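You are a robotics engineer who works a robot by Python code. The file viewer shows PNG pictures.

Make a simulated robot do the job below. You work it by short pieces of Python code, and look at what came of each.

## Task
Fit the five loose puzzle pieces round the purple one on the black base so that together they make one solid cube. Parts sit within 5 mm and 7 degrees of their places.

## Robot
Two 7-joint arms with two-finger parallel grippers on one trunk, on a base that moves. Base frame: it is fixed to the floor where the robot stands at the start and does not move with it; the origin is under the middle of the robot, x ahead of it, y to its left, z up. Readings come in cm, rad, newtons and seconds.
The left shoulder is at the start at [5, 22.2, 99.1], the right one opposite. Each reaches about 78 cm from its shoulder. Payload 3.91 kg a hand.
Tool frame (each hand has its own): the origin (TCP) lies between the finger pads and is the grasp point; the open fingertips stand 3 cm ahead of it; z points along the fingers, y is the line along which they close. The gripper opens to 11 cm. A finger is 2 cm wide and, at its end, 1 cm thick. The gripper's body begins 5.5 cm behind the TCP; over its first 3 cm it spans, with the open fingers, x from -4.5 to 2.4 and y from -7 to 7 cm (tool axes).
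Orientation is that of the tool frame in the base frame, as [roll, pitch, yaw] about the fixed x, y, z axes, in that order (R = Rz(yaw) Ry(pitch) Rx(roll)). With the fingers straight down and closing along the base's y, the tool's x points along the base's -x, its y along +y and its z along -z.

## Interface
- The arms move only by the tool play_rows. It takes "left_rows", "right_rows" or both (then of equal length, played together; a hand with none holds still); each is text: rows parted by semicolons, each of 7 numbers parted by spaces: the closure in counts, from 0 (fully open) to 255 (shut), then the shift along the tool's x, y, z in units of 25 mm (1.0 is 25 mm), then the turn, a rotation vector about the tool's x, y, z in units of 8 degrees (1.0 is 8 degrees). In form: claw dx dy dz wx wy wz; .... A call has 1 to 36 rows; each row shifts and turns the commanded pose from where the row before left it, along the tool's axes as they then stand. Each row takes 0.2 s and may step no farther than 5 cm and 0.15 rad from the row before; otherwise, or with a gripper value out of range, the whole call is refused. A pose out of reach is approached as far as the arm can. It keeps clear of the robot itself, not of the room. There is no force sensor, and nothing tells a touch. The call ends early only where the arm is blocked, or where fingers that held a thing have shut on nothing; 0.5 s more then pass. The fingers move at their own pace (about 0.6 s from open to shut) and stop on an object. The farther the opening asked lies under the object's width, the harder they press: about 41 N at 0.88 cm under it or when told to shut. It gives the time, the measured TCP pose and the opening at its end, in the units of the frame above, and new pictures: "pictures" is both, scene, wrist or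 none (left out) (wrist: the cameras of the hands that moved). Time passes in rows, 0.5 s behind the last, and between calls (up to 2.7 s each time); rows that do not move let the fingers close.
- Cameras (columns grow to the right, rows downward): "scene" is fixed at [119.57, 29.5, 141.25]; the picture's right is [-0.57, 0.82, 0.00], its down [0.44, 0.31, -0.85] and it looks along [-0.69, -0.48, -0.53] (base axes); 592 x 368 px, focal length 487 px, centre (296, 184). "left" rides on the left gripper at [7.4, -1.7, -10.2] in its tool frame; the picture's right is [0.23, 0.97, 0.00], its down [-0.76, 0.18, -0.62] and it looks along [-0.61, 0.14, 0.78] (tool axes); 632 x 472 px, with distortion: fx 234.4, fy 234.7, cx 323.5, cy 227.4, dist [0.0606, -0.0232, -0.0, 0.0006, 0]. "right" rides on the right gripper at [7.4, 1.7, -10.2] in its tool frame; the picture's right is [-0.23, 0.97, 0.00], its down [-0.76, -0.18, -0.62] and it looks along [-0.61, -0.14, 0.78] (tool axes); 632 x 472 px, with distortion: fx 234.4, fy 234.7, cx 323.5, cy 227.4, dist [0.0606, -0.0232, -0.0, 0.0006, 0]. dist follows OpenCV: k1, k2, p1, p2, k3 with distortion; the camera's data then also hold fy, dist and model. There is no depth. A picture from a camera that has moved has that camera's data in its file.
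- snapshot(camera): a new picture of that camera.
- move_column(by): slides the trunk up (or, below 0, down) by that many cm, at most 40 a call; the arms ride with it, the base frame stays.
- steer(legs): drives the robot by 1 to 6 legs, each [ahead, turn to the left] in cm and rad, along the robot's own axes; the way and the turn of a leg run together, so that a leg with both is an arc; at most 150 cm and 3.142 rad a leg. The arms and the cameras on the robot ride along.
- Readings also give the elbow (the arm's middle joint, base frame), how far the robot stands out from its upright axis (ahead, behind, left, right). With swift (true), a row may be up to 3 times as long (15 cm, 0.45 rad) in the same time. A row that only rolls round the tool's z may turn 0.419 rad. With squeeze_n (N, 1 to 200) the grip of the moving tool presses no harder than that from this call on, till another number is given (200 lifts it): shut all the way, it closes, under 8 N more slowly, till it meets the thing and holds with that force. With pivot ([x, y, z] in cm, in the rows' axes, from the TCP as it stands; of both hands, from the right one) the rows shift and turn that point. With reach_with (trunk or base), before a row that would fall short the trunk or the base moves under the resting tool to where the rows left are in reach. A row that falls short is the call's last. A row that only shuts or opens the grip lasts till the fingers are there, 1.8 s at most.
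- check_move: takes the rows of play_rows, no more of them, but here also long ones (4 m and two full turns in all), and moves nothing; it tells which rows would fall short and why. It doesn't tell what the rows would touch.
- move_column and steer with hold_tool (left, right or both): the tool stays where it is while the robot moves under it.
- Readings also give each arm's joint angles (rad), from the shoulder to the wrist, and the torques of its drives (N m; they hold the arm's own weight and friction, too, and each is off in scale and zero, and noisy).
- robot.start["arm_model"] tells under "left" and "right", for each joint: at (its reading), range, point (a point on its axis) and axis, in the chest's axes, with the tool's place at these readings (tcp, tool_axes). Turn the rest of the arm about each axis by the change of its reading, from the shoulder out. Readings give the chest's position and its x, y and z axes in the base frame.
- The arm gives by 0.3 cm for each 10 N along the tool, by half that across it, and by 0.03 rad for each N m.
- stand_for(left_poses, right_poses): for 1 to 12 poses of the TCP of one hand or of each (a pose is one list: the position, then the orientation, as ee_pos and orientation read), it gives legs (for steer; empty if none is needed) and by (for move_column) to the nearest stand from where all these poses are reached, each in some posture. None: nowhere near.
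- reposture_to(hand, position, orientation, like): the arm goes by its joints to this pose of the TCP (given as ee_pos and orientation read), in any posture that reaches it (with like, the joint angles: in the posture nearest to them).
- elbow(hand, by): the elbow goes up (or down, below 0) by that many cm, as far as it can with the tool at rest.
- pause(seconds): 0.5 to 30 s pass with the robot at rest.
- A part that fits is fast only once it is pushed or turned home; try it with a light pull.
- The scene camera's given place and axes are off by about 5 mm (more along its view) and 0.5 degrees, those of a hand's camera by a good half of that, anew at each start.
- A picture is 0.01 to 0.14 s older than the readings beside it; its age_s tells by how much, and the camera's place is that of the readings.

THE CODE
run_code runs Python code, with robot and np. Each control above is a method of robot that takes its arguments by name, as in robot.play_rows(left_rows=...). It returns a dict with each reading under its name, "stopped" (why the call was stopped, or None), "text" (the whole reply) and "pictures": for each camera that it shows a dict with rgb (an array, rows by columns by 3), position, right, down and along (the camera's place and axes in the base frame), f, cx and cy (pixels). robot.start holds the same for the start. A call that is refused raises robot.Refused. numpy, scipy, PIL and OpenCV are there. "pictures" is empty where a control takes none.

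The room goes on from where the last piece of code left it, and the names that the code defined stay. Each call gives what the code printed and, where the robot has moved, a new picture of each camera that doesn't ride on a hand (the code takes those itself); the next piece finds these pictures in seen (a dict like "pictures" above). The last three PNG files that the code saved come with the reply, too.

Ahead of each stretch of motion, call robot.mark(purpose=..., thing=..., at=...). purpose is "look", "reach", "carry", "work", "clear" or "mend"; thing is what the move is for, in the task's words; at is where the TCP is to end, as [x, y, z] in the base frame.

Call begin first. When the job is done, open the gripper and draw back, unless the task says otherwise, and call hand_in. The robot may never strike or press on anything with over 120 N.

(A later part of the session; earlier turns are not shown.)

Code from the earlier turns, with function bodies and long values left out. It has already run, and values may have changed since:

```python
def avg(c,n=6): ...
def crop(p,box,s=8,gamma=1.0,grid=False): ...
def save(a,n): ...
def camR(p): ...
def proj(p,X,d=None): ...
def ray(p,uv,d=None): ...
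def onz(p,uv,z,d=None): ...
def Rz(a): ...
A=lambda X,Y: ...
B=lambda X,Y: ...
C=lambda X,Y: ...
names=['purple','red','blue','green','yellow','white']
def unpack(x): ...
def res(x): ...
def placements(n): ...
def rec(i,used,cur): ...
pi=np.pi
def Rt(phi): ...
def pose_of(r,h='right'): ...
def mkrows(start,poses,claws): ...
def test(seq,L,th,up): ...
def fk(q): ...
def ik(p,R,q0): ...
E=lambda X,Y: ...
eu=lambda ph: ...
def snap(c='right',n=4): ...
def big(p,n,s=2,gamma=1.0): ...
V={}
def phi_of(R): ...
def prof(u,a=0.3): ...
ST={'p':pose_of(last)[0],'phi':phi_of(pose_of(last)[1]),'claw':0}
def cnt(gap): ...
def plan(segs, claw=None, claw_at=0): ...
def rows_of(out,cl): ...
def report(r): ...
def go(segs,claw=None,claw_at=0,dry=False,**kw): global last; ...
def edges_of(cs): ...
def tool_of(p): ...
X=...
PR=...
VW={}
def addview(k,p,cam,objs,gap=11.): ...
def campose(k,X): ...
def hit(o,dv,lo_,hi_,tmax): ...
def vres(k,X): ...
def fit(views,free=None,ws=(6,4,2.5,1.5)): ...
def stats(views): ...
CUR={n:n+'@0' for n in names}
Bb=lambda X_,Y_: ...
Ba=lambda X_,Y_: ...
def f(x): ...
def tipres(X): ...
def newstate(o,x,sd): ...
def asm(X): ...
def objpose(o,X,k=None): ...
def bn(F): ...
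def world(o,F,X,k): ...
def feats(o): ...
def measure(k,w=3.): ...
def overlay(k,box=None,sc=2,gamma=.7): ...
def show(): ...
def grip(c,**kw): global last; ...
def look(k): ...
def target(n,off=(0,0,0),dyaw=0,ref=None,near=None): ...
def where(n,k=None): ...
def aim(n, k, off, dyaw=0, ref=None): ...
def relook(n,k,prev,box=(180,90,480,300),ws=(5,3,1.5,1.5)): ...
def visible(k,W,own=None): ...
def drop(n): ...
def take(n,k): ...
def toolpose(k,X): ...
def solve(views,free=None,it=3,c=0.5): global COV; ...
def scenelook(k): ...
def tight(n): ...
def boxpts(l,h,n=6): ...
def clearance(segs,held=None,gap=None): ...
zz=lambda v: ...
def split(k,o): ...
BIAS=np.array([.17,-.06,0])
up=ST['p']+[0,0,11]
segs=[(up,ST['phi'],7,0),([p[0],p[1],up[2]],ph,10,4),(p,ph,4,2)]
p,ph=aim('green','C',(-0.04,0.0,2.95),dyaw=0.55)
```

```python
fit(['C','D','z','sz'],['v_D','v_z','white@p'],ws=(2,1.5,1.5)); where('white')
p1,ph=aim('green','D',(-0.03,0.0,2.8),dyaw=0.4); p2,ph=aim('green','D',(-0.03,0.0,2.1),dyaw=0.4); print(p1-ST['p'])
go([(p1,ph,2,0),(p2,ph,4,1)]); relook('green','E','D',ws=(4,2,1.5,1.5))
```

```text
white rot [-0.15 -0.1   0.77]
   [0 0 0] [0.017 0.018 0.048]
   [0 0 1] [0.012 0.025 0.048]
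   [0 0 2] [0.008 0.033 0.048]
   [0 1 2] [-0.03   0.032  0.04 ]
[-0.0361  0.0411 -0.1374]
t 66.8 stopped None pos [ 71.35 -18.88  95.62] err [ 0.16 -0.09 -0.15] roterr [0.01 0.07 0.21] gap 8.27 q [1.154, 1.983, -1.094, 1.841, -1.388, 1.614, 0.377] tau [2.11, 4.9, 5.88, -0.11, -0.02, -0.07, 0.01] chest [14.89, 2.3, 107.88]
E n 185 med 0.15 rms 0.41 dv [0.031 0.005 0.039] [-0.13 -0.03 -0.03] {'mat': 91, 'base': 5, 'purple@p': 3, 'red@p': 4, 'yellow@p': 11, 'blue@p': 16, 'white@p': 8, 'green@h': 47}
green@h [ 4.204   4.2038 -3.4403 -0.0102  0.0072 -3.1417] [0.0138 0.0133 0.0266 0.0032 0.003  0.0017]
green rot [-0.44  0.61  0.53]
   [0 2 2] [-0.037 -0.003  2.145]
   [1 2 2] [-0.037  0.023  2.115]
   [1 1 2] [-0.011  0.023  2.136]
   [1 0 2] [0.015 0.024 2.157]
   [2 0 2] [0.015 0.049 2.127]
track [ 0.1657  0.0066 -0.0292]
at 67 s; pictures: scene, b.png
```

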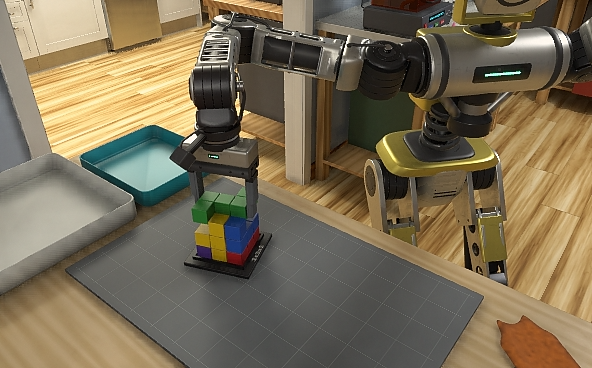

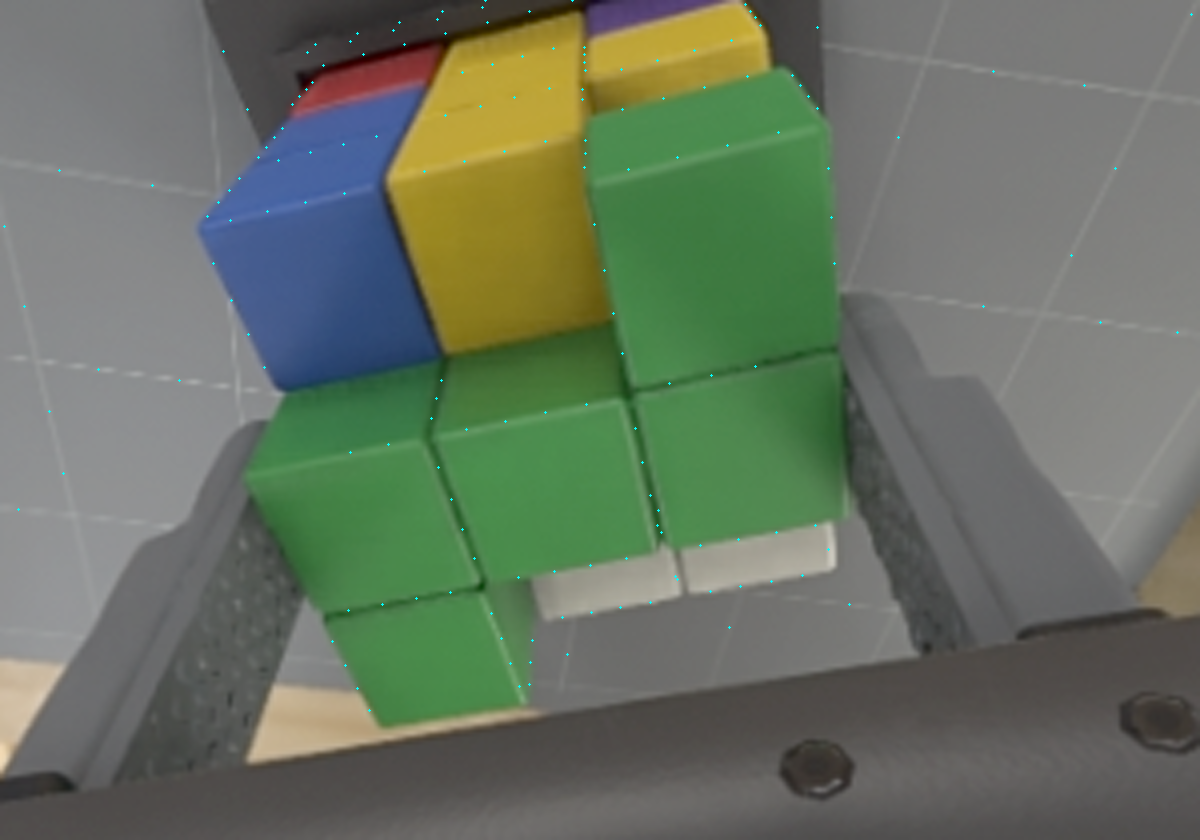

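```python
p,ph=aim('green','E',(-0.03,0.0,-0.08),dyaw=0.4); print(p-ST['p'])
go([(p,ph,6,0)]); relook('green','F','E',ws=(3,2,1.5,1.5))
```

```text
[-0.0112 -0.0281 -2.2161]
t 68.2 stopped None pos [ 71.19 -18.64  93.53] err [ 0.01  0.18 -0.03] roterr [ 0.07 -0.1   0.34] gap 8.27 q [1.138, 1.988, -1.157, 1.857, -1.403, 1.534, 0.377] tau [1.41, 4.48, 5.01, 0.05, 0.01, -0.14, 0.01] chest [14.86, 2.3, 107.89]
F n 135 med 0.11 rms 0.34 dv [ 0.164 -0.018 -0.038] [ 0.06 -0.07 -0.03] {'mat': 79, 'base': 4, 'purple@p': 3, 'red@p': 4, 'yellow@p': 12, 'blue@p': 17, 'white@p': 1, 'green@h': 15}
green@h [ 4.2834  4.2456 -3.3791 -0.0102  0.0067 -3.1412] [0.0243 0.024  0.0465 0.0038 0.0038 0.0036]
green rot [-0.45  0.22  0.5 ]
   [0 2 2] [-0.14  -0.021 -0.004]
   [1 2 2] [-0.14   0.004 -0.015]
   [1 1 2] [-0.116  0.004  0.007]
   [1 0 2] [-0.091  0.004  0.029]
   [2 0 2] [-0.091  0.028  0.018]
track [ 0.1359  0.044  -0.0054]
at 68 s; pictures: scene, b.png
```

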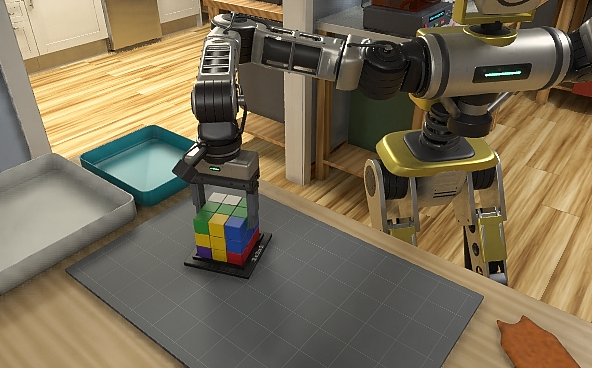

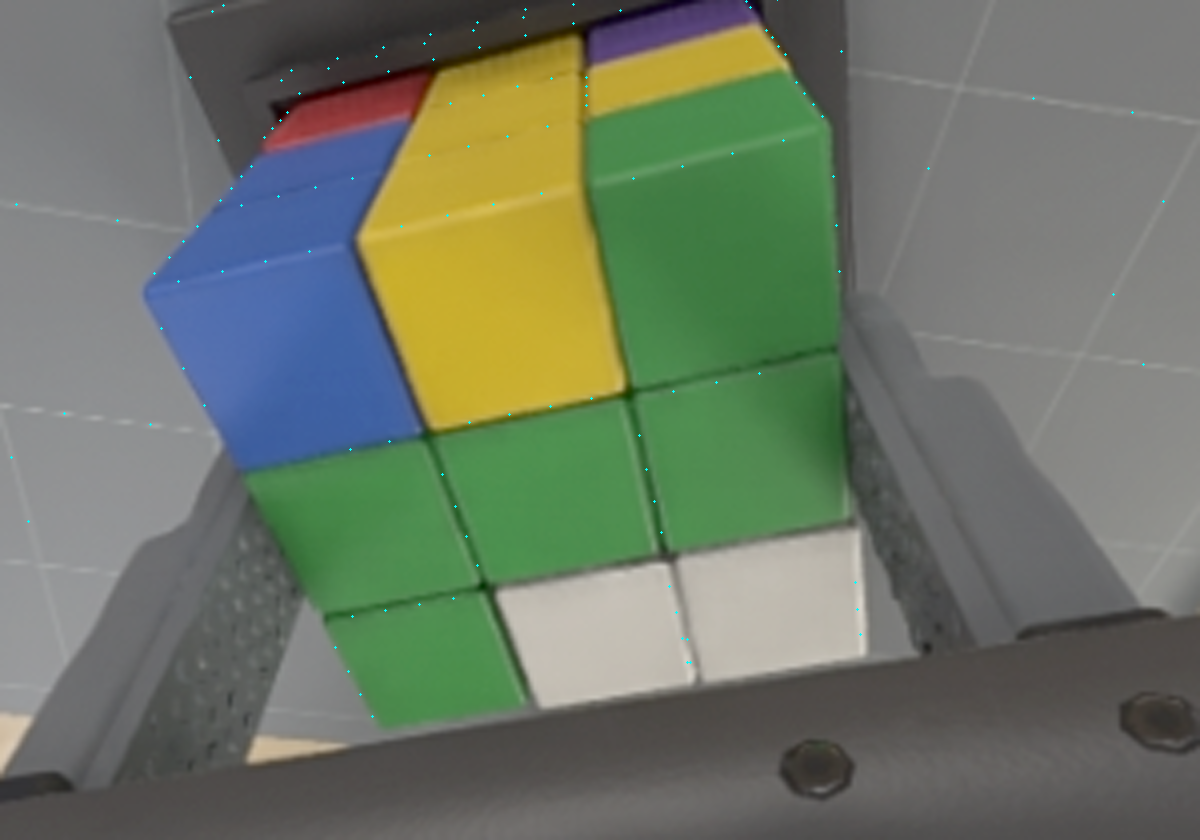

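```python
end=ST['p']+[-10,-3,11]
segs=[(ST['p']+[0,0,7],ST['phi'],5,0),(end,ST['phi'],6,2)]
out,cl=plan(segs); c=robot.check_move(right_rows=rows_of(out,cl))['text']; print(c); assert 'every row' in c
robot.mark(purpose='clear',thing='green puzzle piece',at=end.round(1).tolist())
grip(0); drop('green')
go(segs)
look('G'); fit(['G'],['v_G'],ws=(3,2,1.5)); scenelook('G')
PR['green@p']=(PR['green@p'][0],np.array([.3,.3,.3,.02,.02,.03]))
for n in names:
    o=n+'@pf'; newstate(o,X[CUR[n]],[.3,.3,.2,.02,.02,.03]); CUR[n]=o
for k in('G','sG'): VW[k]['objs']=list(CUR.values())
fit(['G','sG'],['v_G']+list(CUR.values()),ws=(2,1.5,1.5)); stats(['G','sG'])
for n in names: where(n)
big(V['G'],'a.png'); save(crop(VW['sG']['p'],(175,180,285,285),9,.8),'b.png')
```

```text
every row is in reach
t 68.8 stopped None pos [ 71.32 -18.77  93.42] err [ 0.14  0.05 -0.14] roterr [-0.01 -0.06 -0.12] gap 11.0 q [1.136, 1.99, -1.162, 1.859, -1.405, 1.527, 0.387] tau [2.12, 4.59, 5.69, -0.53, 0.03, 0.08, -0.03] chest [14.88, 2.3, 107.88]
t 71.0 stopped None pos [ 61.19 -21.67 104.46] err [ 0.01  0.15 -0.1 ] roterr [ 0.02 -0.17 -0.12] gap 11.0 q [1.18, 2.33, -0.874, 2.075, -1.136, 1.777, 0.37] tau [-3.27, 3.19, 4.91, -1.42, 0.05, 0.16, 0.01] chest [14.88, 2.3, 107.91]
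G n 126 med 0.15 rms 0.25 dv [-0.056 -0.037 -0.035] [ 0.02 -0.03 -0.02] {'mat': 85, 'base': 15, 'white@pf': 16, 'green@pf': 10}
sG n 349 med 0.09 rms 0.31 dv [0. 0. 0.] [0. 0. 0.] {'mat': 205, 'base': 42, 'purple@pf': 3, 'red@pf': 8, 'yellow@pf': 8, 'blue@pf': 19, 'white@pf': 12, 'green@pf': 52}
purple rot [-0.1  -0.15  0.24]
   [1 0 0] [ 0.027 -0.014  0.009]
   [2 0 0] [ 0.027 -0.002  0.016]
   [1 0 1] [ 0.02  -0.009  0.009]
red rot [-0.01 -0.36 -0.51]
   [0 2 0] [-0.004 -0.054  0.069]
   [1 2 0] [-0.004 -0.079  0.086]
   [2 2 0] [-0.004 -0.104  0.104]
   [0 1 0] [-0.029 -0.054  0.069]
   [1 1 0] [-0.029 -0.079  0.087]
blue rot [0.67 0.19 0.95]
   [0 1 1] [-0.074 -0.01  -0.023]
   [0 2 1] [-0.12  -0.011  0.01 ]
   [1 2 1] [-0.12   0.036  0.001]
   [2 2 1] [-0.121  0.082 -0.008]
   [2 2 2] [-0.111  0.05  -0.008]
green rot [0.06 0.13 0.42]
   [0 2 2] [-0.07   0.045  0.033]
   [1 2 2] [-0.07   0.065  0.027]
   [1 1 2] [-0.049  0.066  0.024]
   [1 0 2] [-0.029  0.066  0.021]
   [2 0 2] [-0.029  0.086  0.015]
yellow rot [-0.   -0.22  0.09]
   [2 1 0] [-0.     0.042 -0.   ]
   [2 1 1] [-0.011  0.042 -0.   ]
   [2 1 2] [-0.022  0.042 -0.   ]
   [1 1 1] [-0.011  0.038 -0.011]
   [2 0 1] [-0.007  0.042 -0.   ]
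white rot [ 0.07 -0.51  0.75]
   [0 0 0] [-0.01  -0.047  0.01 ]
   [0 0 1] [-0.035 -0.051  0.01 ]
   [0 0 2] [-0.06  -0.054  0.01 ]
   [0 1 2] [-0.097 -0.054  0.013]
at 71 s; pictures: scene, a.png, b.png
```

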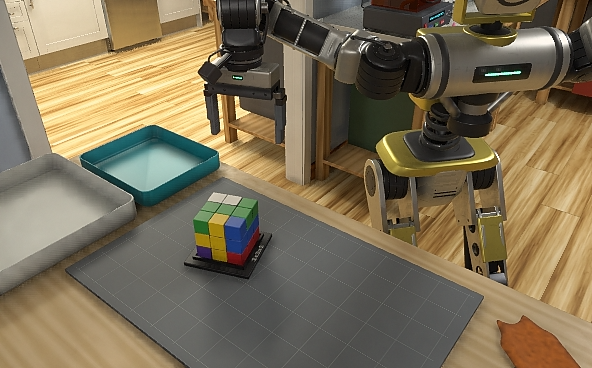

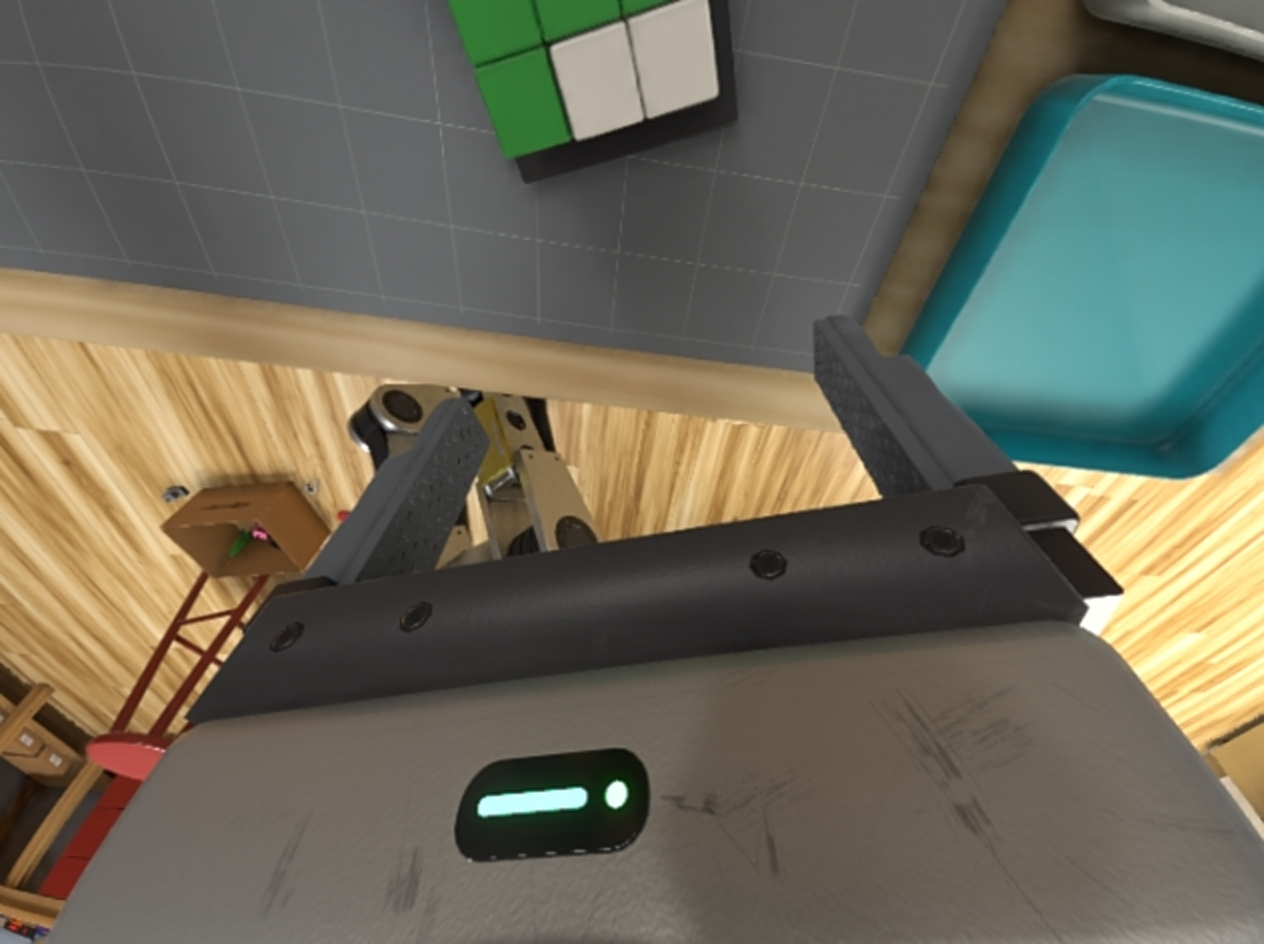

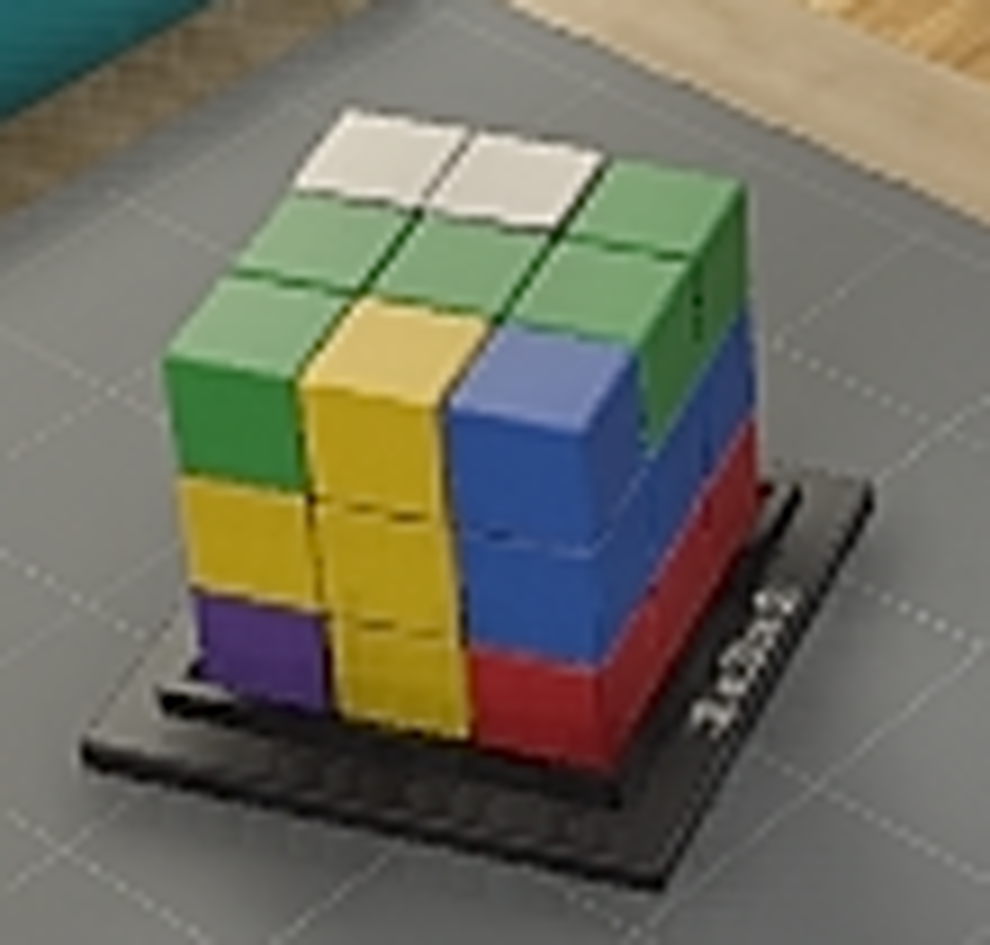

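Request:
hand_in()

```text
Handed in.
```

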